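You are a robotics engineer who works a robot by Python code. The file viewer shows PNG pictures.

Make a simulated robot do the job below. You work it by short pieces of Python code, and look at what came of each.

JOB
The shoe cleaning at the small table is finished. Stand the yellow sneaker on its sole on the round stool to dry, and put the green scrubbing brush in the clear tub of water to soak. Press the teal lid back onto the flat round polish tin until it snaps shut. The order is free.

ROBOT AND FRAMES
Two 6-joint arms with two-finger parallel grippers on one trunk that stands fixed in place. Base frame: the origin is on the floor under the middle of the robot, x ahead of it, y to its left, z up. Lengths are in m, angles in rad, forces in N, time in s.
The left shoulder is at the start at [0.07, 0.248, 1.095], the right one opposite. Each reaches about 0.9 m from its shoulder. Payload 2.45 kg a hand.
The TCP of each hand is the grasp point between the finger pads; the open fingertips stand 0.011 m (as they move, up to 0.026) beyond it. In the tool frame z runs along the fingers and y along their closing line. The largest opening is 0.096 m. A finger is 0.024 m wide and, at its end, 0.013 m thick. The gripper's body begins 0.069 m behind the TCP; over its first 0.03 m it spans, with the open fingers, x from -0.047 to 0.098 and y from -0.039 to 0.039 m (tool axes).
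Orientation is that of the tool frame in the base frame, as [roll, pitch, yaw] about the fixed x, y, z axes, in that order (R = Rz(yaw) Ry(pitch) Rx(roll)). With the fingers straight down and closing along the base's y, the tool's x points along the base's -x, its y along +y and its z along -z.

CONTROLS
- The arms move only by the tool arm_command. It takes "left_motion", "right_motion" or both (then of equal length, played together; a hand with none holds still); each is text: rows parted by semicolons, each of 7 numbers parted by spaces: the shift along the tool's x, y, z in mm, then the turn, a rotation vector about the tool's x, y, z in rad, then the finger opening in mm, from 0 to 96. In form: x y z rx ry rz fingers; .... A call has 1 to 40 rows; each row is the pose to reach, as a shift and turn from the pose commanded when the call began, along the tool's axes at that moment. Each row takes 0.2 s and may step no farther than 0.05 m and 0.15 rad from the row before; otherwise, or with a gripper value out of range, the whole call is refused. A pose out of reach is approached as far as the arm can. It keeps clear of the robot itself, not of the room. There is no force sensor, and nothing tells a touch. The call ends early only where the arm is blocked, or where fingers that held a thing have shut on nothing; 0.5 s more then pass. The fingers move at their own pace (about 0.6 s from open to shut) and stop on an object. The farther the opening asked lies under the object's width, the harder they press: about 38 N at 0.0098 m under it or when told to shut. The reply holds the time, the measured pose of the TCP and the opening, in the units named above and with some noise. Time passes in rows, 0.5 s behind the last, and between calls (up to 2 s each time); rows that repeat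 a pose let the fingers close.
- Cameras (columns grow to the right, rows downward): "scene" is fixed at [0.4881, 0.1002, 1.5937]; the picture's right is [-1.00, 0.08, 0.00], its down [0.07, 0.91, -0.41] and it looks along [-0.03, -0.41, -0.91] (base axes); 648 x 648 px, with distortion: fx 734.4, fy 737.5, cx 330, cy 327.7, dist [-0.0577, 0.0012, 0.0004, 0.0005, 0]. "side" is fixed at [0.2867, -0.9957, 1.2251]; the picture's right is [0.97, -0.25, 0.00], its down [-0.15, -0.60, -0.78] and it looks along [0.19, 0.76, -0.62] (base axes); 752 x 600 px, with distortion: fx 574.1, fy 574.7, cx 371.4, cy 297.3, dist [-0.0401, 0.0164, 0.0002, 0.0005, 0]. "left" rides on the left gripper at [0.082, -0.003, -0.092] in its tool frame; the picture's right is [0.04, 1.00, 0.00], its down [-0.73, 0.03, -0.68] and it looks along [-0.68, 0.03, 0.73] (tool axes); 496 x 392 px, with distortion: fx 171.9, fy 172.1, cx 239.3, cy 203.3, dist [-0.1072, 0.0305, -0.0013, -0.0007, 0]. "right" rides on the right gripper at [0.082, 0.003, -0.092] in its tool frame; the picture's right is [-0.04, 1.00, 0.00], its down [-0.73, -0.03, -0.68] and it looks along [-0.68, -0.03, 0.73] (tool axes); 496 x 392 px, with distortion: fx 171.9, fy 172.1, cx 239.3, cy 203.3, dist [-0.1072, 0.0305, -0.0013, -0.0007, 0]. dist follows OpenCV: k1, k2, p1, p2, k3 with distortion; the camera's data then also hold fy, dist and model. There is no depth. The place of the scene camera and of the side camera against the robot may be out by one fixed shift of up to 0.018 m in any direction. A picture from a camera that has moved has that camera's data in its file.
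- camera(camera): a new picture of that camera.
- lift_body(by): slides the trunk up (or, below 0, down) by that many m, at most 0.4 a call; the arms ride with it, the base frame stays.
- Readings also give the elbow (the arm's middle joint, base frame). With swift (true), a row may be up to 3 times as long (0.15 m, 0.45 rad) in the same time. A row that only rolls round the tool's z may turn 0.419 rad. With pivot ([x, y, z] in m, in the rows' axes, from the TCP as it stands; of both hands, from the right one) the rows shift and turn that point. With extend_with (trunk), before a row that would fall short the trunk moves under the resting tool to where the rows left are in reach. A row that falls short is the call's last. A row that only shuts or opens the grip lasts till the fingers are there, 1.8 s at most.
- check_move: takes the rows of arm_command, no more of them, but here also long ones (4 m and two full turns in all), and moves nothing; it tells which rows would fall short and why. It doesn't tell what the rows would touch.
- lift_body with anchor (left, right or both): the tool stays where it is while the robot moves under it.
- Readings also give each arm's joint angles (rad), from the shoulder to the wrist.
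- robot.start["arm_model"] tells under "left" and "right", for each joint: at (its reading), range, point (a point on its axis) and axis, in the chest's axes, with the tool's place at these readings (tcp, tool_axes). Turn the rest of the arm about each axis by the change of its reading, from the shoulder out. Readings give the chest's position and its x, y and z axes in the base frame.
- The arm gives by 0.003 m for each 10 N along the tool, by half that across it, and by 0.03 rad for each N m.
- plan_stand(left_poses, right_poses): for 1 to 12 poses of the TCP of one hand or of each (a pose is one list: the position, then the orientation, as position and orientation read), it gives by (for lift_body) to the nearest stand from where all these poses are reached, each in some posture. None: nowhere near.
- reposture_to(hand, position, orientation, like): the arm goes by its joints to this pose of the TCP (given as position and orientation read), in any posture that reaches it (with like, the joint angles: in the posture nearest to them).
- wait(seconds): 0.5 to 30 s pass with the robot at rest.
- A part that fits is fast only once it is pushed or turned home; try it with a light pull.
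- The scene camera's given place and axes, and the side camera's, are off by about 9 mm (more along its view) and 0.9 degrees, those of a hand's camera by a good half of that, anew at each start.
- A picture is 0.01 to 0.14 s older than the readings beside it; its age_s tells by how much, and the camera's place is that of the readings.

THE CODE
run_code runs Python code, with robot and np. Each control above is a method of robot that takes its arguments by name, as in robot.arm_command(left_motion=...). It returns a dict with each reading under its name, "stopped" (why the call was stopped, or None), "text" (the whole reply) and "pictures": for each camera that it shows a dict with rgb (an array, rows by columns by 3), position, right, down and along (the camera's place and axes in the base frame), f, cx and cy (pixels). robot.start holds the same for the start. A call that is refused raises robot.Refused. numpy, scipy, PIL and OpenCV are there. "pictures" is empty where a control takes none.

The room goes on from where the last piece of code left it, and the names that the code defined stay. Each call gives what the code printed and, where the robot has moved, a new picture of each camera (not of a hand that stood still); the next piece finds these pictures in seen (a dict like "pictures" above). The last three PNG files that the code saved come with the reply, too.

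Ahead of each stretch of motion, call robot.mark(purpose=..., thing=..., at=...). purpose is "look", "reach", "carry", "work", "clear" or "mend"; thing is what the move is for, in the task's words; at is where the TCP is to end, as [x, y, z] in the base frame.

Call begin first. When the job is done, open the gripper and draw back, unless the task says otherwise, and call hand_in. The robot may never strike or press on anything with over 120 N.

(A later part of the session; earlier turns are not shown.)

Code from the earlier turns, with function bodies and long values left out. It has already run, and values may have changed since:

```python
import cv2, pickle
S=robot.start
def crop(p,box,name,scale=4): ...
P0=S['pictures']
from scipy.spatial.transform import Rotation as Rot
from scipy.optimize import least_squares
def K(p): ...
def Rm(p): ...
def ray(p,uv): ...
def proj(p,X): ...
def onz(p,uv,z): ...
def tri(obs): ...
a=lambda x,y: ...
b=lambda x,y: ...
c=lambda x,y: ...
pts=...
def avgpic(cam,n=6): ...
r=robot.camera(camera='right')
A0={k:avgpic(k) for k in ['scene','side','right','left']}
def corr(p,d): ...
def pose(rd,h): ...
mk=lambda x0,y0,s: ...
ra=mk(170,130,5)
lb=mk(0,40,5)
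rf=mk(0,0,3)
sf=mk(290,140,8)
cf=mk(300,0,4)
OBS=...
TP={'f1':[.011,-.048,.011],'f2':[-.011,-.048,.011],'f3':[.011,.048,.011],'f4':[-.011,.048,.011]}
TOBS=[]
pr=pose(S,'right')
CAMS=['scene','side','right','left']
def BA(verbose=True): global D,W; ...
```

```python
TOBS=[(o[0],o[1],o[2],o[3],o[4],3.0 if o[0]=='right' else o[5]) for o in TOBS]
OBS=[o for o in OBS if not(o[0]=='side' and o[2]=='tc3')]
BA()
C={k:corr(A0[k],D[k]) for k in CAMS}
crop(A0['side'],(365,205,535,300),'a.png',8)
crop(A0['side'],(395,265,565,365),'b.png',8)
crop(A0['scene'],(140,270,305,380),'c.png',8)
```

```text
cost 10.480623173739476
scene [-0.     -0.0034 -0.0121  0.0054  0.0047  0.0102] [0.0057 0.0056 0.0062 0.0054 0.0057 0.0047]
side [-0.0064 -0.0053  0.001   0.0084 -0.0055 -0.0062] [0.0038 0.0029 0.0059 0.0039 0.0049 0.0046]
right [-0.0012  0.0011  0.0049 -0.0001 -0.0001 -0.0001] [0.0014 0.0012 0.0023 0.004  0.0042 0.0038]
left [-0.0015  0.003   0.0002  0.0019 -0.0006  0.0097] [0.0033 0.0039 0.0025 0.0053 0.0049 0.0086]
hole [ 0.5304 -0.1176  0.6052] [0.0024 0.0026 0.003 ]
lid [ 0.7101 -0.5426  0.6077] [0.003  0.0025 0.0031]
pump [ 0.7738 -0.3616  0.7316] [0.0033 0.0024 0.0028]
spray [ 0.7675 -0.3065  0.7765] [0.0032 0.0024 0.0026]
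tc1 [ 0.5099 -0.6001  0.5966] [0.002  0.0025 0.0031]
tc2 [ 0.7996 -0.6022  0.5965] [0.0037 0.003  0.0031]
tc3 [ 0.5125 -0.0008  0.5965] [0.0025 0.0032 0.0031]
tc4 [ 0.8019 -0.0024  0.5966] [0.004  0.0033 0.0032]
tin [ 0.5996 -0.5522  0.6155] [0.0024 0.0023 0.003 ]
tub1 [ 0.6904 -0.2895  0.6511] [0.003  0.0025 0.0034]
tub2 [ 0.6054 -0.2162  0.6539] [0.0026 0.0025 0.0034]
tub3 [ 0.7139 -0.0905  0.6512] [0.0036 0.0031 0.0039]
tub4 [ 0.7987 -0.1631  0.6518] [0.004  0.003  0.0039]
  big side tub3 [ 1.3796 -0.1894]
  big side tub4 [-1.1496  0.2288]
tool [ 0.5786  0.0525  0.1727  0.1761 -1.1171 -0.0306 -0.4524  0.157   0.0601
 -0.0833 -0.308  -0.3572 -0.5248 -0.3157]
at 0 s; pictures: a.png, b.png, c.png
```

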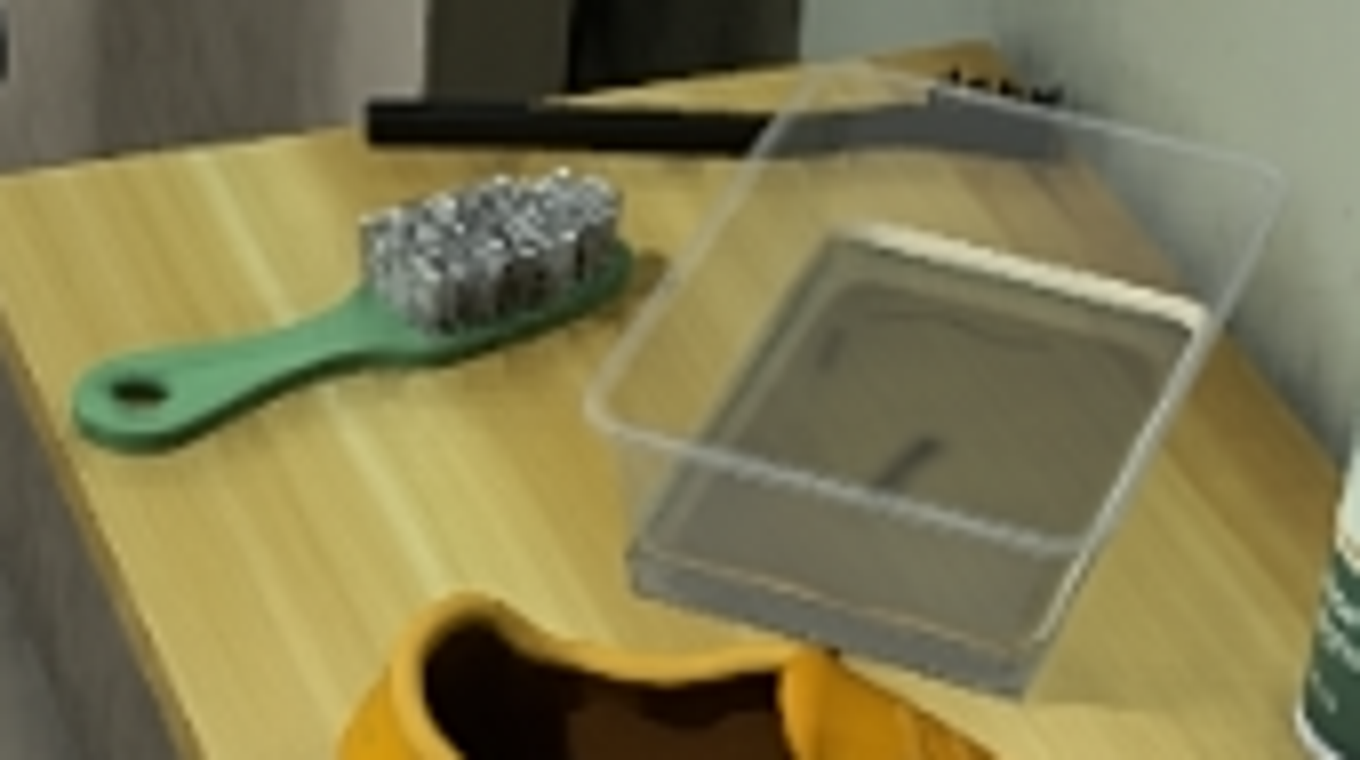

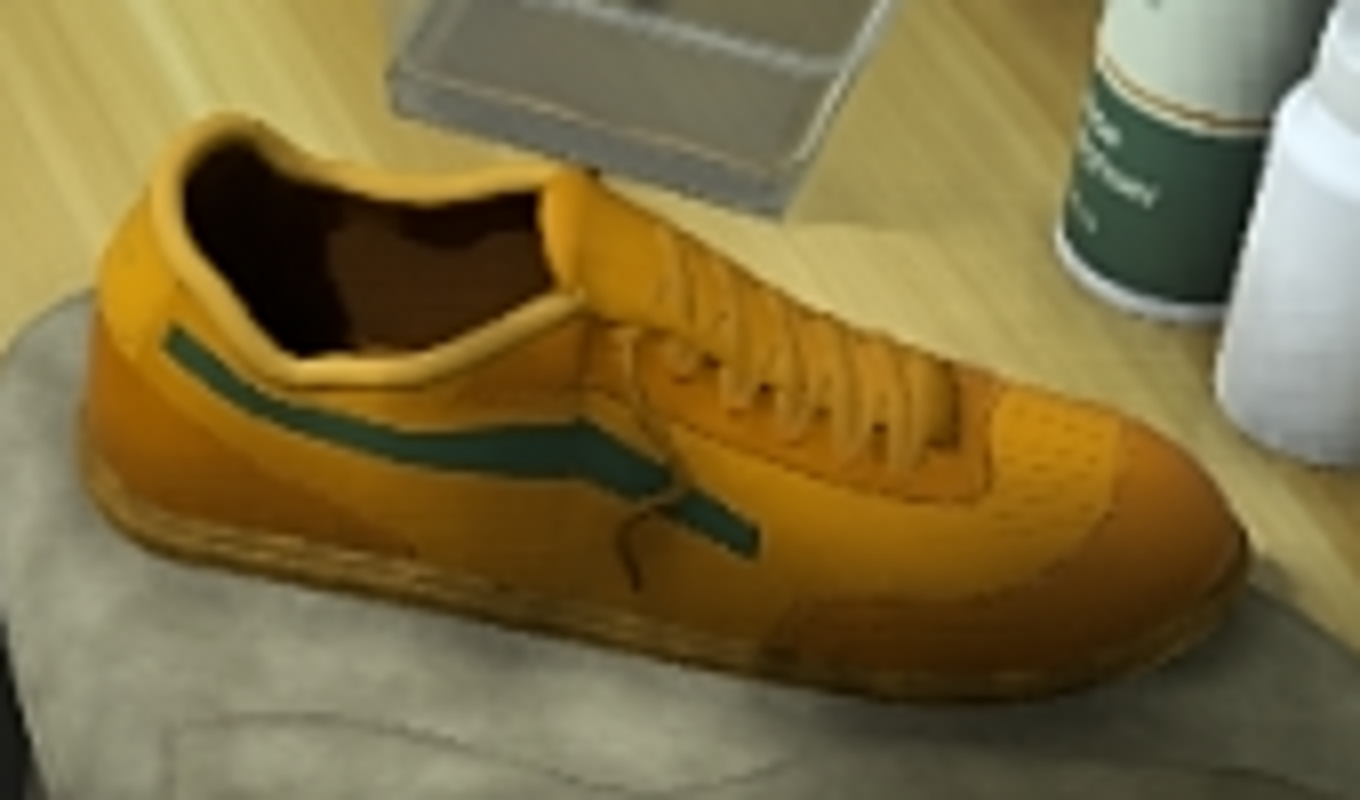

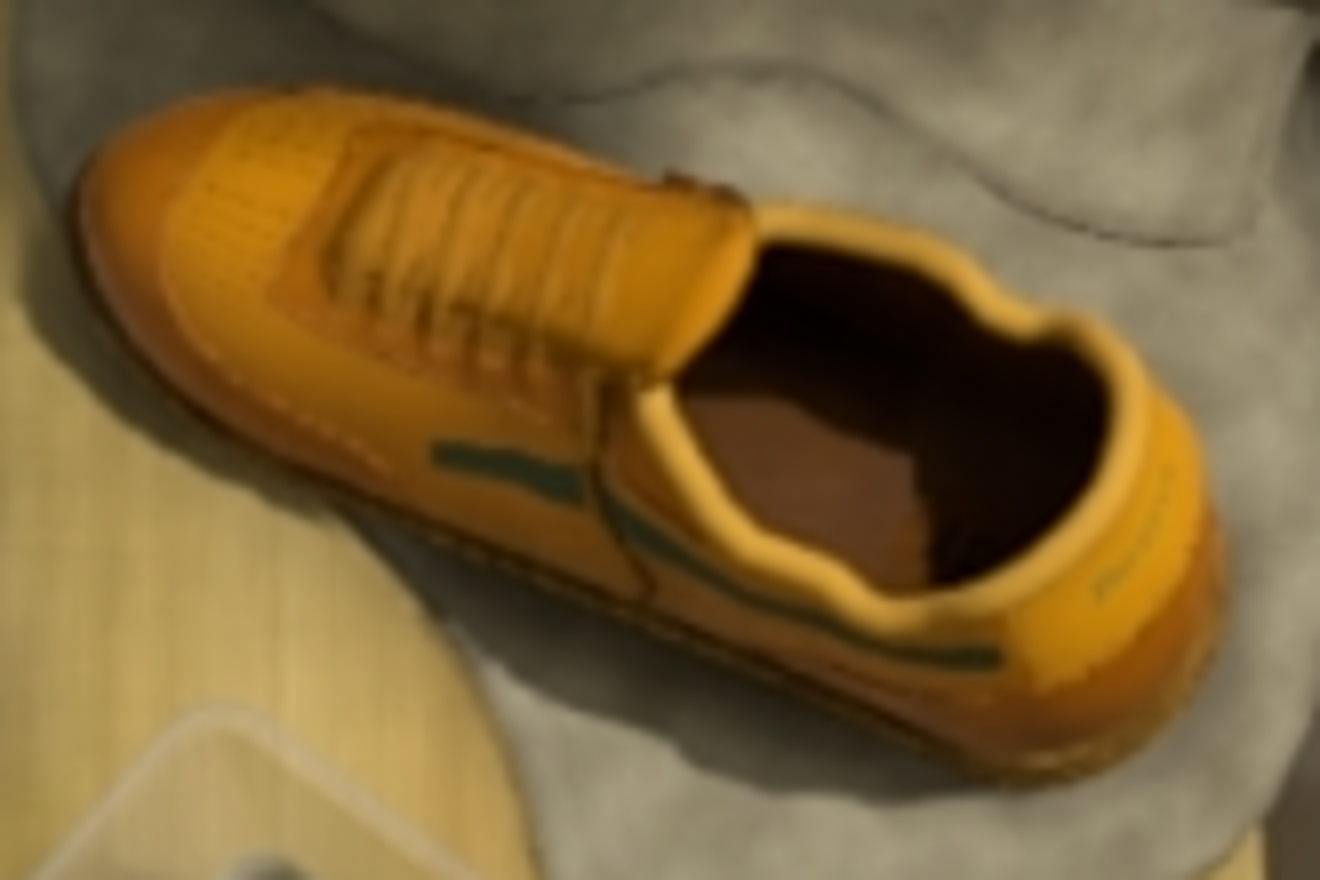

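```python
sa=mk(365,205,8); sb=mk(395,265,8); sc=mk(140,270,8); ZT=.5966
print('sole right',[onz(C['side'],sb(*u),ZT+.002)[:2] for u in [(85,490),(160,555),(400,600),(600,645),(800,685),(950,705),(1100,690),(1220,625),(1250,570)]])
print('sole left',[onz(C['scene'],sc(*u),ZT+.002)[:2] for u in [(1225,600),(1170,720),(1030,788),(900,745),(650,635),(400,520),(200,420),(100,300),(70,220)]])
print('heel top',tri([(C['scene'],sc(1110,490)),(C['side'],sb(168,160)),(C['right'],ra(645,232))]))
print('tongue top',tri([(C['scene'],sc(720,290)),(C['side'],sb(552,215)),(C['right'],ra(540,355))]))
print('collar R front',tri([(C['scene'],sc(760,218)),(C['side'],sb(575,303))]))
print('stripe R front',tri([(C['side'],sb(757,543)),(C['right'],ra(442,333))]))
print('stripe R back',tri([(C['side'],sb(170,338)),(C['right'],ra(582,203))]))
print('lace front',tri([(C['scene'],sc(345,215)),(C['side'],sb(955,400))]))
print('brush',[onz(C['scene'],b(*u),ZT+.008)[:2] for u in [(962,515),(910,476),(915,572),(840,510),(850,576),(780,540),(790,584),(740,546),(748,604),(700,540),(720,635),(620,662),(560,670),(516,640)]])
print('bristle',tri([(C['scene'],b(692,530)),(C['side'],sa(425,270))]),tri([(C['scene'],b(714,620)),(C['side'],sa(368,220))]))
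print('tub bottom',[onz(C['side'],sa(*u),ZT)[:2] for u in [(630,590),(1022,700)]])
for u,v in [((450,108),(1030,655)),((645,255),(632,548)),((365,592),(840,228)),((168,428),(1205,315))]: print('water',tri([(C['scene'],b(*u)),(C['side'],sa(*v))]))
# stool
st=[('scene',cf(*u)) for u in [(108,935),(160,785),(250,705),(430,673),(560,708),(680,800),(738,950)]]+[('right',rf(*u)) for u in [(345,30),(370,170),(440,285),(560,340),(660,285),(708,160),(680,20)]]+[('side',u) for u in [(320,471),(260,487),(222,530),(380,492),(407,525)]]
def rs(x): return [np.linalg.norm(onz(C[c_],u,x[2])[:2]-x[:2])-x[3] for c_,u in st]
s=least_squares(rs,[.32,-.5,.6,.12]); print('stool',s.x,s.fun); ST=s.x
print('rack shelf corner',tri([(C['scene'],(190,77)),(C['right'],rf(372,645))]))
print('rack label',tri([(C['scene'],(295,19)),(C['right'],rf(128,490))]))
for z in(.9,.95,1.0,1.05): print(z,onz(C['right'],rf(255,840),z),onz(C['right'],rf(0,680),z),onz(C['side'],(750,447),z),onz(C['side'],(140,598),z))
```

```text
sole right [array([ 0.5141, -0.3199]), array([ 0.5229, -0.3426]), array([ 0.5653, -0.3677]), array([ 0.5991, -0.3901]), array([ 0.6329, -0.4108]), array([ 0.659 , -0.4236]), array([ 0.6894, -0.4274]), array([ 0.7212, -0.4167]), array([ 0.735 , -0.4036])]
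sole left [array([ 0.5143, -0.319 ]), array([ 0.5256, -0.296 ]), array([ 0.5518, -0.2845]), array([ 0.5753, -0.2946]), array([ 0.621 , -0.3196]), array([ 0.6676, -0.346 ]), array([ 0.7056, -0.3692]), array([ 0.7253, -0.3957]), array([ 0.7315, -0.4131])]
heel top (array([ 0.5309, -0.3112,  0.6718]), [0.0008, 0.0022, 0.0026])
tongue top (array([ 0.597 , -0.3522,  0.677 ]), [0.0013, 0.0017, 0.0023])
collar R front (array([ 0.5929, -0.3687,  0.6702]), [0.0017, 0.0017])
stripe R front (array([ 0.625 , -0.3979,  0.6259]), [0.0008, 0.0008])
stripe R back (array([ 0.5239, -0.3391,  0.6531]), [0.0005, 0.0005])
lace front (array([ 0.6699, -0.387 ,  0.6444]), [0.0001, 0.0001])
brush [array([ 0.5141, -0.1184]), array([ 0.5312, -0.1331]), array([ 0.5311, -0.1001]), array([ 0.5557, -0.123 ]), array([ 0.5532, -0.1002]), array([ 0.5766, -0.1141]), array([ 0.5737, -0.0989]), array([ 0.5903, -0.113 ]), array([ 0.5881, -0.0932]), array([ 0.6039, -0.116 ]), array([ 0.5979, -0.0834]), array([ 0.6318, -0.0766]), array([ 0.652 , -0.0753]), array([ 0.6668, -0.0863])]
bristle (array([ 0.6032, -0.1146,  0.6261]), [0.0009, 0.0009]) (array([ 0.5977, -0.0851,  0.6229]), [0.0001, 0.0001])
tub bottom [array([ 0.6213, -0.2109]), array([ 0.6914, -0.2714])]
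water (array([ 0.6896, -0.2755,  0.6128]), [0.0004, 0.0004])
water (array([ 0.6196, -0.2157,  0.6125]), [0.0008, 0.0008])
water (array([ 0.7158, -0.1038,  0.6131]), [0.0007, 0.0007])
water (array([ 0.7853, -0.1643,  0.6144]), [0.0005, 0.0005])
stool [ 0.3181 -0.5318  0.6088  0.1034] [ 0.0337  0.0101 -0.0041 -0.0197 -0.0175 -0.0008  0.0235  0.0166  0.0117
  0.0009 -0.0158 -0.0276 -0.0152 -0.0018 -0.0694 -0.0257  0.04    0.0052
  0.0559]
rack shelf corner (array([ 0.6635, -0.8054,  0.6449]), [0.0022, 0.0022])
rack label (array([ 0.478 , -0.9218,  0.6474]), [0.0012, 0.0012])
0.9 [ 0.5379 -0.6714  0.9   ] [ 0.4168 -0.6638  0.9   ] [ 0.5975 -0.8236  0.9   ] [ 0.1917 -0.8211  0.9   ]
0.95 [ 0.4152 -0.5454  0.95  ] [ 0.3595 -0.5419  0.95  ] [ 0.5494 -0.8489  0.95  ] [ 0.2054 -0.8468  0.95  ]
1.0 [ 0.2925 -0.4193  1.    ] [ 0.3023 -0.4199  1.    ] [ 0.5014 -0.8743  1.    ] [ 0.219  -0.8725  1.    ]
1.05 [ 0.1699 -0.2933  1.05  ] [ 0.2451 -0.298   1.05  ] [ 0.4533 -0.8996  1.05  ] [ 0.2327 -0.8983  1.05  ]
at 0 s; pictures: none, as the robot has not moved
```

```python
for z in (.4,.45,.5,.55,.6):
    out=[]
    for cam in('scene','right','side'):
        Pp=np.array([onz(C[c_],u,z)[:2] for c_,u in st if c_==cam])
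        s=least_squares(lambda x:np.linalg.norm(Pp-x[:2],axis=1)-x[2],[.32,-.6,.14]); out.append((s.x,round(s.cost*1e6,1)))
    print(z,out)
s=least_squares(rs,[.32,-.6,.45,.14]); print('stool',s.x,s.fun); ST=s.x
for z in(.8,.83,.85,.87): print(z,onz(C['right'],rf(255,840),z),onz(C['right'],rf(0,680),z),onz(C['side'],(750,447),z),onz(C['side'],(140,598),z))
```

```text
0.4 [(array([ 0.2945, -0.6169,  0.1501]), np.float64(4.7)), (array([ 0.2954, -0.6032,  0.1555]), np.float64(24.6)), (array([ 0.3014, -0.5665,  0.1506]), np.float64(3.9))]
0.45 [(array([ 0.3025, -0.5871,  0.1438]), np.float64(4.3)), (array([ 0.2967, -0.5893,  0.1424]), np.float64(20.6)), (array([ 0.3002, -0.592 ,  0.1415]), np.float64(3.4))]
0.5 [(array([ 0.3106, -0.5573,  0.1376]), np.float64(3.9)), (array([ 0.298 , -0.5754,  0.1293]), np.float64(17.0)), (array([ 0.299 , -0.6176,  0.1324]), np.float64(3.0))]
0.55 [(array([ 0.3186, -0.5275,  0.1314]), np.float64(3.6)), (array([ 0.2993, -0.5614,  0.1161]), np.float64(13.7)), (array([ 0.2978, -0.6432,  0.1234]), np.float64(2.6))]
0.6 [(array([ 0.3266, -0.4977,  0.1252]), np.float64(3.3)), (array([ 0.3006, -0.5475,  0.103 ]), np.float64(10.8)), (array([ 0.2966, -0.6687,  0.1143]), np.float64(2.2))]
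stool [ 0.2998 -0.5911  0.4442  0.1438] [ 0.0019  0.0013  0.0034 -0.0002 -0.002  -0.0014 -0.0001 -0.0003 -0.0005
 -0.0003 -0.0005 -0.0069  0.0005  0.0043  0.0002  0.0022 -0.0017 -0.0006
  0.0005]
0.8 [ 0.7833 -0.9236  0.8   ] [ 0.5313 -0.9077  0.8   ] [ 0.6937 -0.7729  0.8   ] [ 0.1644 -0.7696  0.8   ]
0.83 [ 0.7097 -0.8479  0.83  ] [ 0.4969 -0.8346  0.83  ] [ 0.6649 -0.7881  0.83  ] [ 0.1726 -0.785   0.83  ]
0.85 [ 0.6606 -0.7975  0.85  ] [ 0.474  -0.7858  0.85  ] [ 0.6456 -0.7982  0.85  ] [ 0.1781 -0.7953  0.85  ]
0.87 [ 0.6115 -0.7471  0.87  ] [ 0.4511 -0.737   0.87  ] [ 0.6264 -0.8084  0.87  ] [ 0.1835 -0.8056  0.87  ]
at 0 s; pictures: none, as the robot has not moved
```

```python
def Rd(yaw,pitch=0): return Rot.from_euler('z',np.radians(yaw)).as_matrix()@Rot.from_euler('y',np.radians(pitch)).as_matrix()@np.diag([-1.,1,-1])
def pl(p,R): return [float(x) for x in list(p)+list(Rot.from_matrix(R).as_euler('xyz'))]
poses=[pl([.58,-.106,.622],Rd(12)),pl([.58,-.106,.74],Rd(12)),pl([.695,-.193,.63],Rd(23)),pl([.695,-.193,.76],Rd(23)),pl([.596,-.348,.632],Rd(-30)),pl([.596,-.348,.76],Rd(-30)),
pl([.29,-.57,.485],Rd(-50)),pl([.29,-.57,.72],Rd(-50)),pl([.71,-.543,.615],Rd(0)),pl([.71,-.543,.70],Rd(0)),pl([.60,-.552,.61],Rd(0))]
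print(robot.plan_stand(right_poses=poses)['text'])
for p in poses: print(p[:3],robot.plan_stand(right_poses=[p])['text'])
print([onz(C['left'],u,0) for u in[(207,99),(270,101),(410,110)]])
```

```text
by: None
[0.58, -0.106, 0.622] by: -0.1
[0.58, -0.106, 0.74] by: 0.0
[0.695, -0.193, 0.63] by: -0.2
[0.695, -0.193, 0.76] by: -0.1
[0.596, -0.348, 0.632] by: -0.2
[0.596, -0.348, 0.76] by: 0.0
[0.29, -0.57, 0.485] by: -0.1
[0.29, -0.57, 0.72] by: 0.1
[0.71, -0.543, 0.615] by: None
[0.71, -0.543, 0.7] by: None
[0.6, -0.552, 0.61] by: -0.2
[array([0.6779, 0.0805, 0.    ]), array([0.6714, 0.4083, 0.    ]), array([0.6494, 1.2018, 0.    ])]
at 0 s; pictures: scene, side
```

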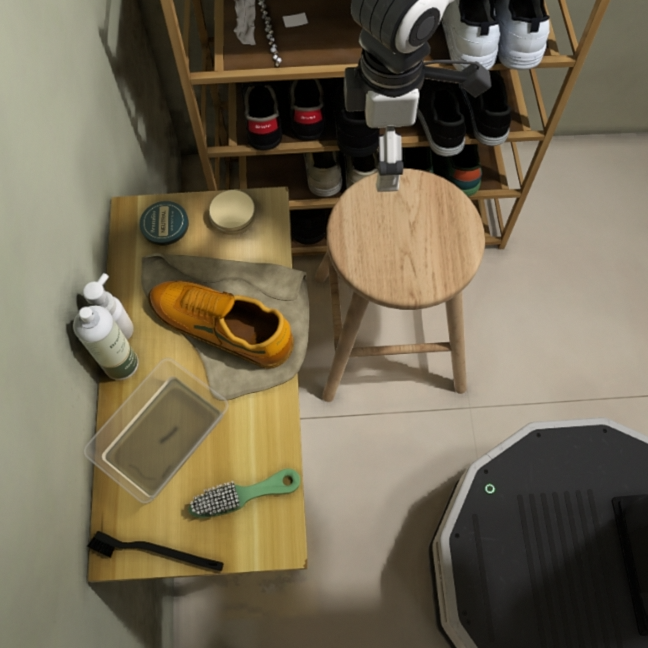

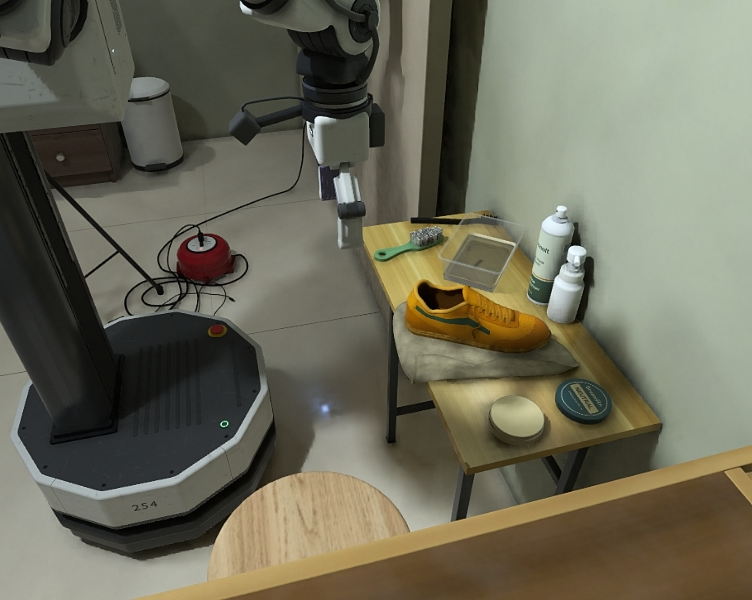

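```python
AM=S['arm_model']['right']
def fk(q):
    R=np.eye(3);t=np.zeros(3)
    for i in range(7):
        if i==2: continue
        ax=np.array(AM['axis'][i]);ax/=np.linalg.norm(ax);p=np.array(AM['point'][i])
        Ri=Rot.from_rotvec(ax*(q[i]-AM['at'][i])).as_matrix(); t=t+R@(p-Ri@p);R=R@Ri
        if i==1: el=R@np.array(AM['point'][3])+t
    return R@np.array(AM['tcp'])+t,R@np.array(AM['tool_axes']).T,el
def ik(p,R,q0,ch):
    idx=[0,1,3,4,5,6]
    def f(x):
        q=np.zeros(7);q[idx]=x;t,Q,_=fk(q);return np.r_[t+ch-p,.2*Rot.from_matrix(Q@R.T).as_rotvec()]
    rg=np.array(AM['range'])[idx]
    s=least_squares(f,np.array(q0)[idx],bounds=(rg[:,0],rg[:,1]));q=np.zeros(7);q[idx]=s.x
    return q,np.linalg.norm(s.fun),fk(q)[2]+ch
ch=np.array(S['chest position'])+[0,0,-.2]; q=AM['at']
PL=[([.46,-.22,.71],Rd(6)),([.58,-.106,.70],Rd(12)),([.58,-.106,.622],Rd(12)),([.69,-.193,.72],Rd(23)),([.69,-.193,.63],Rd(23)),([.596,-.348,.73],Rd(-30)),([.596,-.348,.632],Rd(-30)),([.45,-.45,.71],Rd(-40)),
([.29,-.57,.68],Rd(-50)),([.29,-.57,.485],Rd(-50)),([.5,-.55,.70],Rd(-30,-6)),([.71,-.543,.68],Rd(-25,-12)),([.71,-.543,.618],Rd(-25,-12)),([.60,-.552,.625],Rd(-25,-12)),([.60,-.552,.64],Rd(-25,0))]
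for p,R in PL:
    q,e,el=ik(np.array(p),R,q,ch); print(p,q.round(2),round(e,4),el.round(2))
print(Rd(-25,-12)[:,2])
print(robot.plan_stand(right_poses=[pl(*x) for x in PL[2:14]])['text'])
from scipy.interpolate import PchipInterpolator
CMD={'p':pose(S,'right')[0],'R':pose(S,'right')[1],'w':96.}
def plan(wps,v=.04,wv=.11,n=None):
    """smooth path through waypoints (p,R,w); returns list of poses"""
    ps=[CMD['p']]+[np.array(w[0],float) for w in wps]; Rs=[CMD['R']]+[w[1] for w in wps]; ws=[CMD['w']]+[w[2] for w in wps]
    rv=[Rot.from_matrix(CMD['R'].T@R).as_rotvec() for R in Rs]
    s=np.r_[0,np.cumsum([max(np.linalg.norm(ps[i+1]-ps[i])/v,np.linalg.norm(rv[i+1]-rv[i])/wv,1e-3) for i in range(len(wps))])]
    F=PchipInterpolator(s,np.c_[ps,rv,ws])
    n=n or int(np.ceil(s[-1]*1.15))+1
    vel=np.minimum(np.minimum(np.arange(1,n+1),np.arange(n,0,-1))/2.5,1); u=np.cumsum(vel)/vel.sum()*s[-1]
    return [(x[:3],CMD['R']@Rot.from_rotvec(x[3:6]).as_matrix(),x[6]) for x in F(u)]
def rows(path):
    return '; '.join('%.2f %.2f %.2f %.4f %.4f %.4f %.1f'%(*(1000*CMD['R'].T@(p-CMD['p'])),*Rot.from_matrix(CMD['R'].T@R).as_rotvec(),np.clip(w,0,96)) for p,R,w in path)
def go(path):
    global last
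    last=robot.arm_command(right_motion=rows(path))
    CMD['p'],CMD['R'],CMD['w']=np.array(path[-1][0]),path[-1][1],path[-1][2]
    p,R=pose(last,'right')
    print('stopped',last['stopped'],'| pos',p,'err mm',(1000*(p-CMD['p'])).round(1),'rot err',Rot.from_matrix(R@CMD['R'].T).as_rotvec(),'width',last['right_width'],'t',last['clock'])
    return last
def grip(w): return go([(CMD['p'],CMD['R'],w)])
```

```text
[0.46, -0.22, 0.71] [ 2.54 -0.12  0.    2.13  0.25 -0.43 -0.26] 0.0 [ 0.3  -0.2   1.19]
[0.58, -0.106, 0.7] [ 2.32 -0.36  0.    1.58  0.37 -0.75 -0.21] 0.0 [ 0.35 -0.12  1.11]
[0.58, -0.106, 0.622] [ 2.16 -0.36  0.    1.56  0.35 -0.61 -0.2 ] 0.0 [ 0.38 -0.12  1.07]
[0.69, -0.193, 0.72] [ 2.1  -0.1   0.    1.07  0.06 -1.03 -0.35] 0.0 [ 0.41 -0.21  1.06]
[0.69, -0.193, 0.63] [ 1.95 -0.1   0.    1.06  0.05 -0.9  -0.34] 0.0 [ 0.43 -0.21  1.01]
[0.596, -0.348, 0.73] [ 2.35  0.24  0.    1.55 -0.23 -0.8   0.51] 0.0 [ 0.35 -0.34  1.13]
[0.596, -0.348, 0.632] [ 2.16  0.24  0.    1.54 -0.23 -0.62  0.51] 0.0 [ 0.39 -0.34  1.07]
[0.45, -0.45, 0.71] [ 2.66  0.81  0.    1.98 -1.04 -0.84  1.1 ] 0.0 [ 0.22 -0.52  1.11]
[0.29, -0.57, 0.68] [ 2.97  1.48  0.    1.94 -1.52 -1.67  1.25] 0.082 [ 0.11 -0.62  0.93]
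[0.29, -0.57, 0.485] [ 2.43  1.57  0.    1.88 -1.81 -0.99  1.26] 0.0291 [ 0.09 -0.62  0.88]
[0.5, -0.55, 0.7] [ 2.58  0.91  0.    1.69 -1.06 -0.86  0.69] 0.0 [ 0.22 -0.54  1.08]
[0.71, -0.543, 0.68] [ 1.92  0.46  0.    0.75 -0.19 -0.93  0.08] 0.0 [ 0.4  -0.41  0.98]
[0.71, -0.543, 0.618] [ 1.8   0.45  0.    0.71 -0.12 -0.86  0.06] 0.0 [ 0.41 -0.41  0.94]
[0.6, -0.552, 0.625] [ 2.15  0.66  0.    1.37 -0.62 -0.55  0.34] 0.0 [ 0.33 -0.48  1.04]
[0.6, -0.552, 0.64] [ 2.07  0.6   0.    1.14 -0.36 -0.89  0.13] 0.0 [ 0.36 -0.46  1.02]
[ 0.1884 -0.0879 -0.9781]
by: None
at 0 s; pictures: scene, side
```

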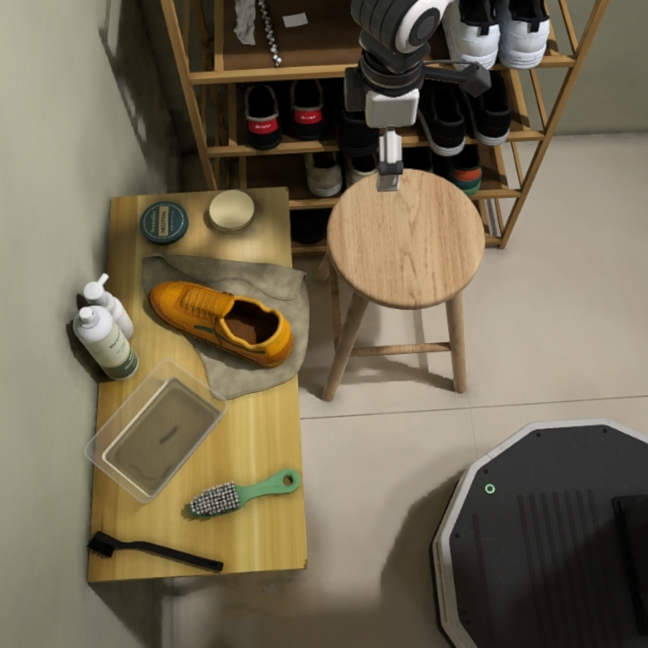

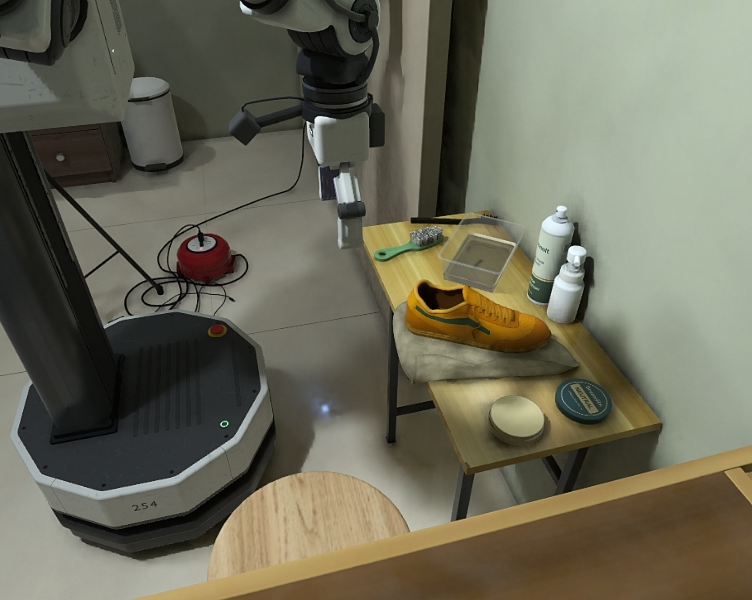

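```python
for dz in(0,-.1,-.13):
    ch=np.array(S['chest position'])+[0,0,dz]; q=AM['at']; print(dz)
    for p,R in PL[:8]+[([.38,-.51,.64],Rd(-40)),([.31,-.56,.56],Rd(-40))]+PL[9:]:
        q,e,el=ik(np.array(p),R,q,ch); print(' ',p,q.round(2),round(e,4),el.round(2))
for dz in(0,.1):
    print(robot.check_move(right_motion=rows([(np.array(p)+[0,0,dz],R,96) for p,R in PL[:8]+[([.38,-.51,.64],Rd(-40)),([.31,-.56,.56],Rd(-40))]+PL[9:]]))['text'])
```

```text
0
  [0.46, -0.22, 0.71] [ 2.01 -0.1   0.    1.99 -2.01  0.05  2.  ] 0.0 [ 0.42 -0.21  1.23]
  [0.58, -0.106, 0.7] [ 1.88 -0.32  0.    1.44 -2.86  0.43  2.98] 0.0048 [ 0.42 -0.13  1.18]
  [0.58, -0.106, 0.622] [ 1.69 -0.27  0.    1.31 -2.86  0.35  2.94] 0.0148 [ 0.43 -0.15  1.11]
  [0.69, -0.193, 0.72] [ 1.77 -0.04  0.    1.06 -2.86  0.65  2.57] 0.0356 [ 0.44 -0.23  1.14]
  [0.69, -0.193, 0.63] [ 1.54 -0.03  0.    0.85 -2.86  0.63  2.55] 0.0373 [ 0.44 -0.24  1.05]
  [0.596, -0.348, 0.73] [ 1.94  0.32  0.    1.55 -2.83  0.3   3.  ] 0.0481 [ 0.41 -0.37  1.2 ]
  [0.596, -0.348, 0.632] [ 1.7   0.26  0.    1.35 -2.76  0.28  3.  ] 0.0338 [ 0.43 -0.35  1.11]
  [0.45, -0.45, 0.71] [ 2.06  0.68  0.    1.85 -1.2  -0.32  1.26] 0.0 [ 0.34 -0.48  1.21]
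  [0.38, -0.51, 0.64] [ 1.92  0.9   0.    1.81 -1.62 -0.27  1.45] 0.0 [ 0.3  -0.54  1.15]
  [0.31, -0.56, 0.56] [ 1.63  0.95  0.    1.65 -2.34 -0.07  2.09] 0.0 [ 0.29 -0.56  1.08]
  [0.29, -0.57, 0.485] [ 1.31  0.79  0.    1.43 -1.36  0.19  1.46] 0.0 [ 0.32 -0.52  1.  ]
  [0.5, -0.55, 0.7] [ 1.98  0.77  0.    1.54 -0.86 -0.35  0.59] 0.0 [ 0.33 -0.51  1.18]
  [0.71, -0.543, 0.68] [ 1.31  0.41  0.    0.18  0.11 -0.93 -0.01] 0.0042 [ 0.4  -0.4   0.98]
  [0.71, -0.543, 0.618] [ 1.21  0.39  0.    0.18  0.16 -0.79 -0.01] 0.021 [ 0.38 -0.39  0.95]
  [0.6, -0.552, 0.625] [ 1.59  0.53  0.    1.03  0.02 -0.35 -0.12] 0.0 [ 0.39 -0.44  1.07]
  [0.6, -0.552, 0.64] [ 1.52  0.51  0.    0.78  0.03 -0.76 -0.1 ] 0.0 [ 0.4  -0.43  1.05]
-0.1
  [0.46, -0.22, 0.71] [ 2.28 -0.12  0.    2.1  -2.73  0.19  2.72] 0.0 [ 0.37 -0.2   1.22]
  [0.58, -0.106, 0.7] [ 2.11 -0.35  0.    1.54 -2.8   0.57  2.95] 0.0 [ 0.39 -0.12  1.15]
  [0.58, -0.106, 0.622] [ 1.93 -0.33  0.    1.46 -2.86  0.46  2.99] 0.002 [ 0.41 -0.13  1.09]
  [0.69, -0.193, 0.72] [ 1.98 -0.05  0.    1.19 -2.86  0.74  2.58] 0.0373 [ 0.43 -0.23  1.12]
  [0.69, -0.193, 0.63] [ 1.79 -0.04  0.    1.08 -2.86  0.66  2.57] 0.0356 [ 0.44 -0.23  1.05]
  [0.596, -0.348, 0.73] [ 2.16  0.37  0.    1.66 -2.86  0.36  3.  ] 0.0702 [ 0.38 -0.38  1.17]
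  [0.596, -0.348, 0.632] [ 1.95  0.32  0.    1.55 -2.83  0.3   3.  ] 0.0485 [ 0.41 -0.37  1.1 ]
  [0.45, -0.45, 0.71] [ 2.38  0.78  0.    1.96 -1.17 -0.59  1.2 ] 0.0 [ 0.28 -0.51  1.17]
  [0.38, -0.51, 0.64] [ 2.39  1.2   0.    1.98 -1.61 -0.75  1.27] 0.0 [ 0.19 -0.6   1.08]
  [0.31, -0.56, 0.56] [ 2.38  1.57  0.    1.88 -1.85 -0.87  1.11] 0.0035 [ 0.09 -0.62  0.98]
  [0.29, -0.57, 0.485] [ 2.62  2.02  0.    1.73 -2.09 -1.12  1.03] 0.0 [ 0.02 -0.59  0.84]
  [0.5, -0.55, 0.7] [ 2.3   0.87  0.    1.66 -1.06 -0.6   0.72] 0.0 [ 0.27 -0.54  1.14]
  [0.71, -0.543, 0.68] [ 1.7   0.44  0.    0.65 -0.07 -0.84  0.03] 0.0 [ 0.41 -0.41  1.01]
  [0.71, -0.543, 0.618] [ 1.49  0.42  0.    0.42  0.04 -0.87 -0.  ] 0.0 [ 0.41 -0.4   0.94]
  [0.6, -0.552, 0.625] [ 1.89  0.61  0.    1.26 -0.39 -0.4   0.18] 0.0 [ 0.37 -0.46  1.07]
  [0.6, -0.552, 0.64] [ 1.83  0.57  0.    1.03 -0.2  -0.77  0.03] 0.0 [ 0.38 -0.45  1.05]
-0.13
  [0.46, -0.22, 0.71] [ 2.36 -0.12  0.    2.12 -2.79  0.26  2.78] 0.0 [ 0.35 -0.2   1.21]
  [0.58, -0.106, 0.7] [ 2.18 -0.36  0.    1.56 -2.79  0.62  2.93] 0.0 [ 0.38 -0.12  1.14]
  [0.58, -0.106, 0.622] [ 2.   -0.34  0.    1.5  -2.85  0.5   2.98] 0.0 [ 0.4  -0.12  1.09]
  [0.69, -0.193, 0.72] [ 2.04 -0.05  0.    1.21 -2.86  0.77  2.59] 0.0384 [ 0.42 -0.23  1.11]
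  [0.69, -0.193, 0.63] [ 1.86 -0.05  0.    1.13 -2.86  0.68  2.57] 0.0359 [ 0.44 -0.23  1.04]
  [0.596, -0.348, 0.73] [ 2.22  0.38  0.    1.68 -2.86  0.38  3.  ] 0.078 [ 0.37 -0.39  1.15]
  [0.596, -0.348, 0.632] [ 2.01  0.34  0.    1.59 -2.86  0.32  3.  ] 0.0544 [ 0.4  -0.37  1.09]
  [0.45, -0.45, 0.71] [ 2.47  0.8   0.    1.98 -1.14 -0.67  1.17] 0.0 [ 0.26 -0.52  1.15]
  [0.38, -0.51, 0.64] [ 2.56  1.31  0.    2.01 -1.62 -0.95  1.23] 0.0 [ 0.15 -0.61  1.03]
  [0.31, -0.56, 0.56] [ 2.47  1.57  0.    1.9  -1.81 -1.    1.1 ] 0.0184 [ 0.09 -0.62  0.95]
  [0.29, -0.57, 0.485] [ 2.5   1.84  0.    1.81 -1.99 -1.01  1.14] 0.0 [ 0.03 -0.61  0.87]
  [0.5, -0.55, 0.7] [ 2.39  0.89  0.    1.68 -1.07 -0.68  0.72] 0.0 [ 0.25 -0.54  1.12]
  [0.71, -0.543, 0.68] [ 1.78  0.45  0.    0.7  -0.11 -0.85  0.05] 0.0 [ 0.41 -0.41  1.01]
  [0.71, -0.543, 0.618] [ 1.61  0.43  0.    0.56 -0.02 -0.84  0.01] 0.0 [ 0.41 -0.41  0.95]
  [0.6, -0.552, 0.625] [ 1.98  0.62  0.    1.3  -0.48 -0.44  0.25] 0.0 [ 0.36 -0.47  1.06]
  [0.6, -0.552, 0.64] [ 1.91  0.58  0.    1.08 -0.26 -0.8   0.06] 0.0 [ 0.38 -0.46  1.04]
right hand would fall short: row 1, 2, 3, 4, 5, 6, 7, 8, 9, 10, 11, 13, 14 (row 1: the arm can't take that pose from this posture; short by 0.048 m and 0.017 rad; another posture of the arm reaches the last pose; with extend_with the robot looks for a place from which the rows are in reach)
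right hand would fall short: row 10 (row 10: the arm can't take that pose from this posture; short by 0.05 m and 0.0 rad; another posture of the arm reaches the last pose; with extend_with the robot looks for a place from which the rows are in reach)
at 0 s; pictures: scene, side
```

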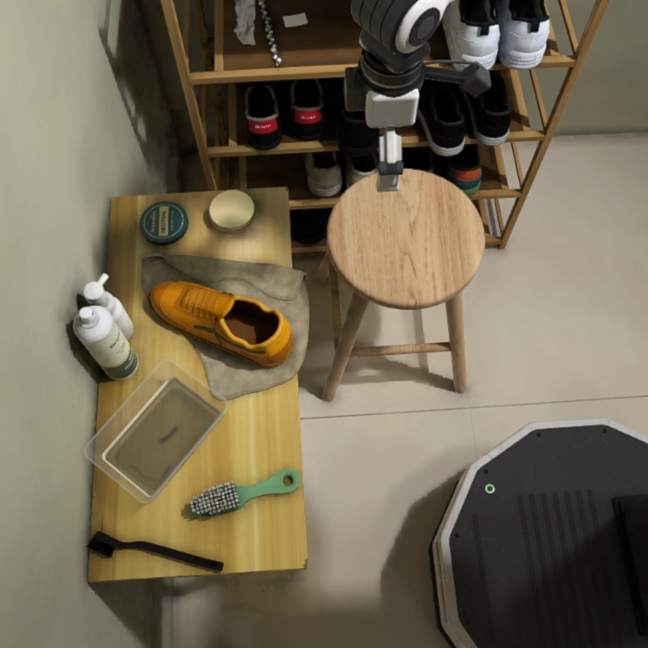

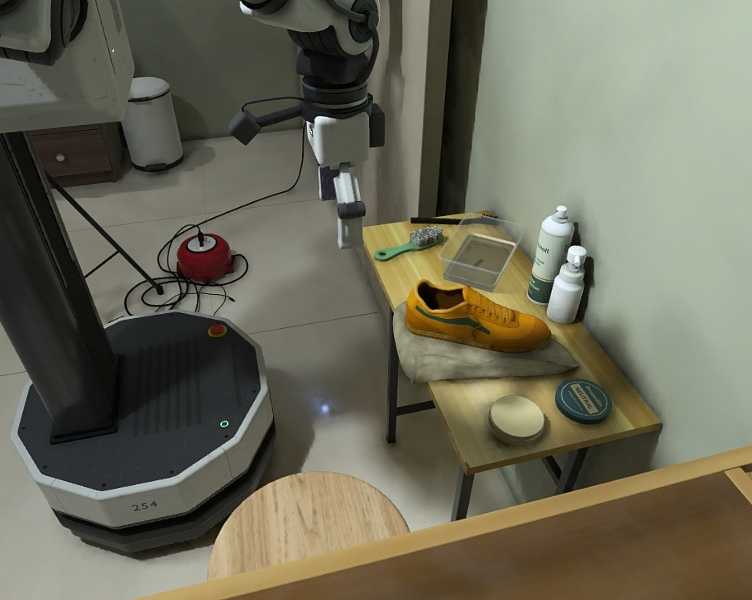

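```python
sav=dict(CMD)
def sim(segs,dz):
    ch=np.array(S['chest position'])+[0,0,dz]; q=np.array(AM['at']); CMD['p']=sav['p']+[0,0,dz]; allp=[]
    for wps in segs:
        path=plan(wps); Q=[q];E=[]
        for p,R,w in path:
            q,e,el=ik(p,R,q,ch);Q.append(q);E.append(e)
        Q=np.array(Q); print(len(path),'end',q.round(2),'maxstep',np.abs(np.diff(Q,axis=0)).max().round(2),'q6max',Q[:,5].max().round(2),'q2',Q[:,1].min().round(2),Q[:,1].max().round(2),'err',round(max(E),4))
        CMD['p'],CMD['R'],CMD['w']=path[-1]; allp+=wps
    CMD.update(sav)
    print(robot.check_move(right_motion=rows([(np.array(p)-[0,0,dz],R,96) for p,R,w in allp]))['text'])
segs=[[([.52,-.2,.77],Rd(8),50),([.58,-.106,.68],Rd(12),45)],[([.58,-.106,.622],Rd(12),45)],[([.60,-.12,.70],Rd(14),45),([.69,-.193,.71],Rd(23),45)],[([.69,-.193,.63],Rd(23),45)],
[([.68,-.2,.72],Rd(20),45),([.596,-.348,.72],Rd(-30),96)],[([.596,-.348,.632],Rd(-30),96)],
[([.585,-.355,.68],Rd(-32),96),([.42,-.48,.66],Rd(-65),96),([.31,-.555,.52],Rd(-75),96)],[([.305,-.56,.485],Rd(-75),96)],
[([.32,-.56,.55],Rd(-75),96),([.44,-.55,.66],Rd(-55,-5),96),([.69,-.54,.68],Rd(-25,-15),96)],[([.71,-.543,.618],Rd(-25,-15),96)],[([.60,-.552,.625],Rd(-25,-15),96)]]
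for dz in(-.09,-.11): sim(segs,dz)
```

```text
14 end [ 2.04 -0.34  0.    1.52  0.31 -0.53 -0.18] maxstep 0.27 q6max -0.39 q2 -0.34 1.09 err 0.0
3 end [ 1.9  -0.33  0.    1.44  0.24 -0.46 -0.12] maxstep 0.07 q6max -0.46 q2 -0.34 -0.33 err 0.0
7 end [ 1.89 -0.1   0.    1.03  0.04 -0.86 -0.34] maxstep 0.15 q6max -0.46 q2 -0.33 -0.1 err 0.0
4 end [ 1.71 -0.09  0.    0.91  0.02 -0.81 -0.32] maxstep 0.06 q6max -0.81 q2 -0.1 -0.09 err 0.0
13 end [ 2.11  0.24  0.    1.52 -0.22 -0.59  0.5 ] maxstep 0.14 q6max -0.59 q2 -0.1 0.24 err 0.0
4 end [ 1.91  0.22  0.    1.43 -0.16 -0.48  0.45] maxstep 0.07 q6max -0.48 q2 0.22 0.24 err 0.0
15 end [ 1.89  1.14  0.    1.8  -1.85 -0.3   2.05] maxstep 0.28 q6max -0.3 q2 0.22 1.24 err 0.0
3 end [ 1.7   1.02  0.    1.7  -2.07 -0.13  2.36] maxstep 0.15 q6max -0.13 q2 1.02 1.14 err 0.0
15 end [ 1.81  0.47  0.    0.91 -0.17 -0.61  0.09] maxstep 0.22 q6max -0.13 q2 0.47 1.36 err 0.0
3 end [ 1.53  0.43  0.    0.55  0.02 -0.72 -0.  ] maxstep 0.17 q6max -0.61 q2 0.43 0.47 err 0.0
5 end [ 1.88  0.61  0.    1.3  -0.46 -0.3   0.25] maxstep 0.21 q6max -0.3 q2 0.43 0.61 err 0.0
every row is in reach
14 end [ 2.09 -0.35  0.    1.54  0.33 -0.56 -0.19] maxstep 0.26 q6max -0.41 q2 -0.35 1.09 err 0.0
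3 end [ 1.95 -0.33  0.    1.47  0.27 -0.48 -0.14] maxstep 0.07 q6max -0.48 q2 -0.35 -0.33 err 0.0
7 end [ 1.93 -0.1   0.    1.05  0.05 -0.88 -0.34] maxstep 0.14 q6max -0.48 q2 -0.34 -0.1 err 0.0
4 end [ 1.76 -0.1   0.    0.95  0.03 -0.82 -0.33] maxstep 0.06 q6max -0.82 q2 -0.1 -0.1 err 0.0
13 end [ 2.15  0.24  0.    1.54 -0.23 -0.62  0.51] maxstep 0.14 q6max -0.62 q2 -0.1 0.24 err 0.0
4 end [ 1.96  0.23  0.    1.46 -0.18 -0.5   0.47] maxstep 0.07 q6max -0.5 q2 0.23 0.24 err 0.0
15 end [ 2.02  1.25  0.    1.84 -1.82 -0.45  1.93] maxstep 0.27 q6max -0.44 q2 0.23 1.38 err 0.0
3 end [ 1.81  1.1   0.    1.76 -1.89 -0.23  2.12] maxstep 0.11 q6max -0.23 q2 1.1 1.25 err 0.0
15 end [ 1.86  0.48  0.    0.94 -0.2  -0.63  0.11] maxstep 0.38 q6max -0.23 q2 0.48 1.57 err 0.0027
3 end [ 1.6   0.43  0.    0.63 -0.02 -0.71  0.01] maxstep 0.15 q6max -0.63 q2 0.43 0.48 err 0.0
5 end [ 1.94  0.62  0.    1.33 -0.53 -0.33  0.3 ] maxstep 0.2 q6max -0.33 q2 0.43 0.62 err 0.0
every row is in reach
at 0 s; pictures: scene, side
```

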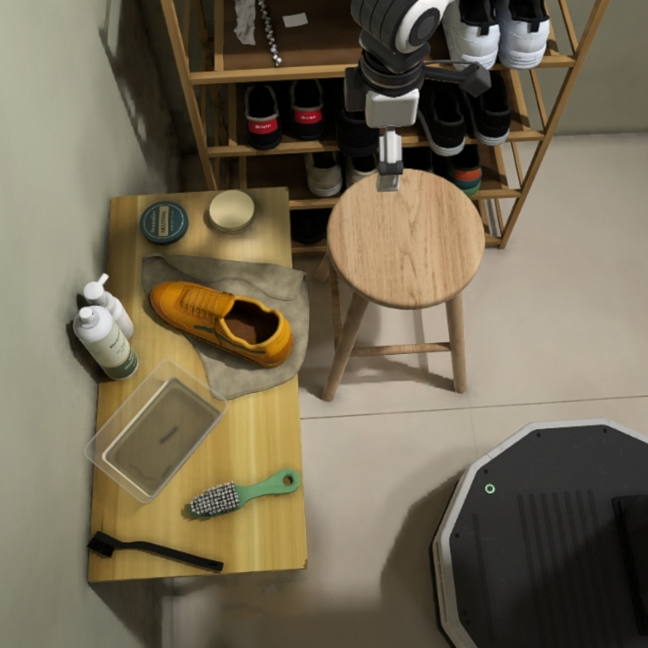

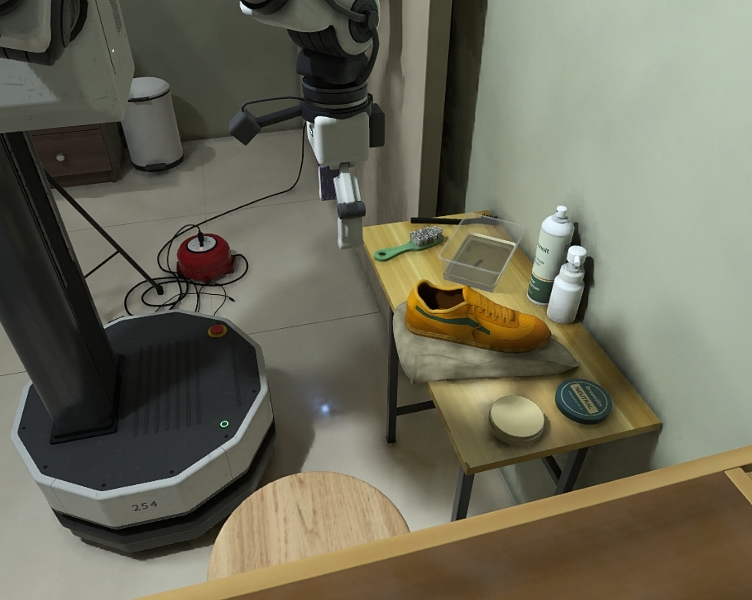

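```python
robot.mark(purpose='reach',thing='green scrubbing brush',at=[.575,-.1065,.623])
r=robot.lift_body(by=-.11); print(r['text'])
CMD['p']=sav['p']+[0,0,-.11]
V={}
def snap(name):
    V[name]={k:avgpic(k,4) for k in('scene','side','right')}; V[name]['rd']=last; V[name]['T']=pose(last,'right'); return V[name]
last=r; snap('low')
go(plan([([.52,-.2,.755],Rd(8),50),([.575,-.1065,.672],Rd(12),40)]))
print(last['text']); v=snap('preb')
crop(v['right'],(0,0,496,392),'a.png',3)
crop(v['side'],(340,140,540,300),'b.png',6)
crop(v['scene'],(160,380,360,590),'c.png',5)
```

```text
clock: 1.9
left_position: [0.5641, 0.2476, 0.7916]
left_orientation: [3.141, -0.003, -3.141]
left_width: 0.096
left_joint angles: [2.372, 0.0, 0.0, 1.749, -0.002, -0.621, 0.0]
left_elbow: [0.3548, 0.2482, 1.2327]
right_position: [0.3884, -0.439, 0.7934]
right_orientation: [3.139, -0.002, 3.141]
right_width: 0.096
right_joint angles: [2.871, 1.087, 0.0, 2.211, -1.34, -1.066, 0.648]
right_elbow: [0.1478, -0.5803, 1.1476]
trunk travel left (down, up): [-0.47, 0.37]
chest position: [0.0039, -0.0022, 0.9844]
chest axes: [[1.0, 0.0, -0.0033], [0.0, 1.0, 0.0012], [0.0033, -0.0012, 1.0]]
stopped None | pos [ 0.5757 -0.1054  0.6734] err mm [0.7 1.1 1.4] rot err [-0.0025 -0.0005 -0.0008] width 0.0411 t 5.9
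clock: 5.9
left_position: [0.5631, 0.2488, 0.7909]
left_orientation: [-3.14, -0.003, -3.141]
left_width: 0.096
left_joint angles: [2.375, -0.002, 0.0, 1.754, 0.0, -0.62, 0.0]
left_elbow: [0.3535, 0.2479, 1.236]
right_position: [0.5757, -0.1054, 0.6734]
right_orientation: [-3.139, 0.0, -2.933]
right_width: 0.0411
right_joint angles: [2.1, -0.36, 0.0, 1.573, 0.358, -0.522, -0.206]
right_elbow: [0.3888, -0.117, 1.1334]
right joints allow a turn about the tool's z of: [3.142, -2.793]
trunk travel left (down, up): [-0.47, 0.37]
chest position: [0.0036, 0.0002, 0.9851]
chest axes: [[1.0, 0.0, -0.0043], [0.0, 1.0, -0.0007], [0.0043, 0.0007, 1.0]]
at 6 s; pictures: scene, right, left, side, a.png, b.png, c.png
```

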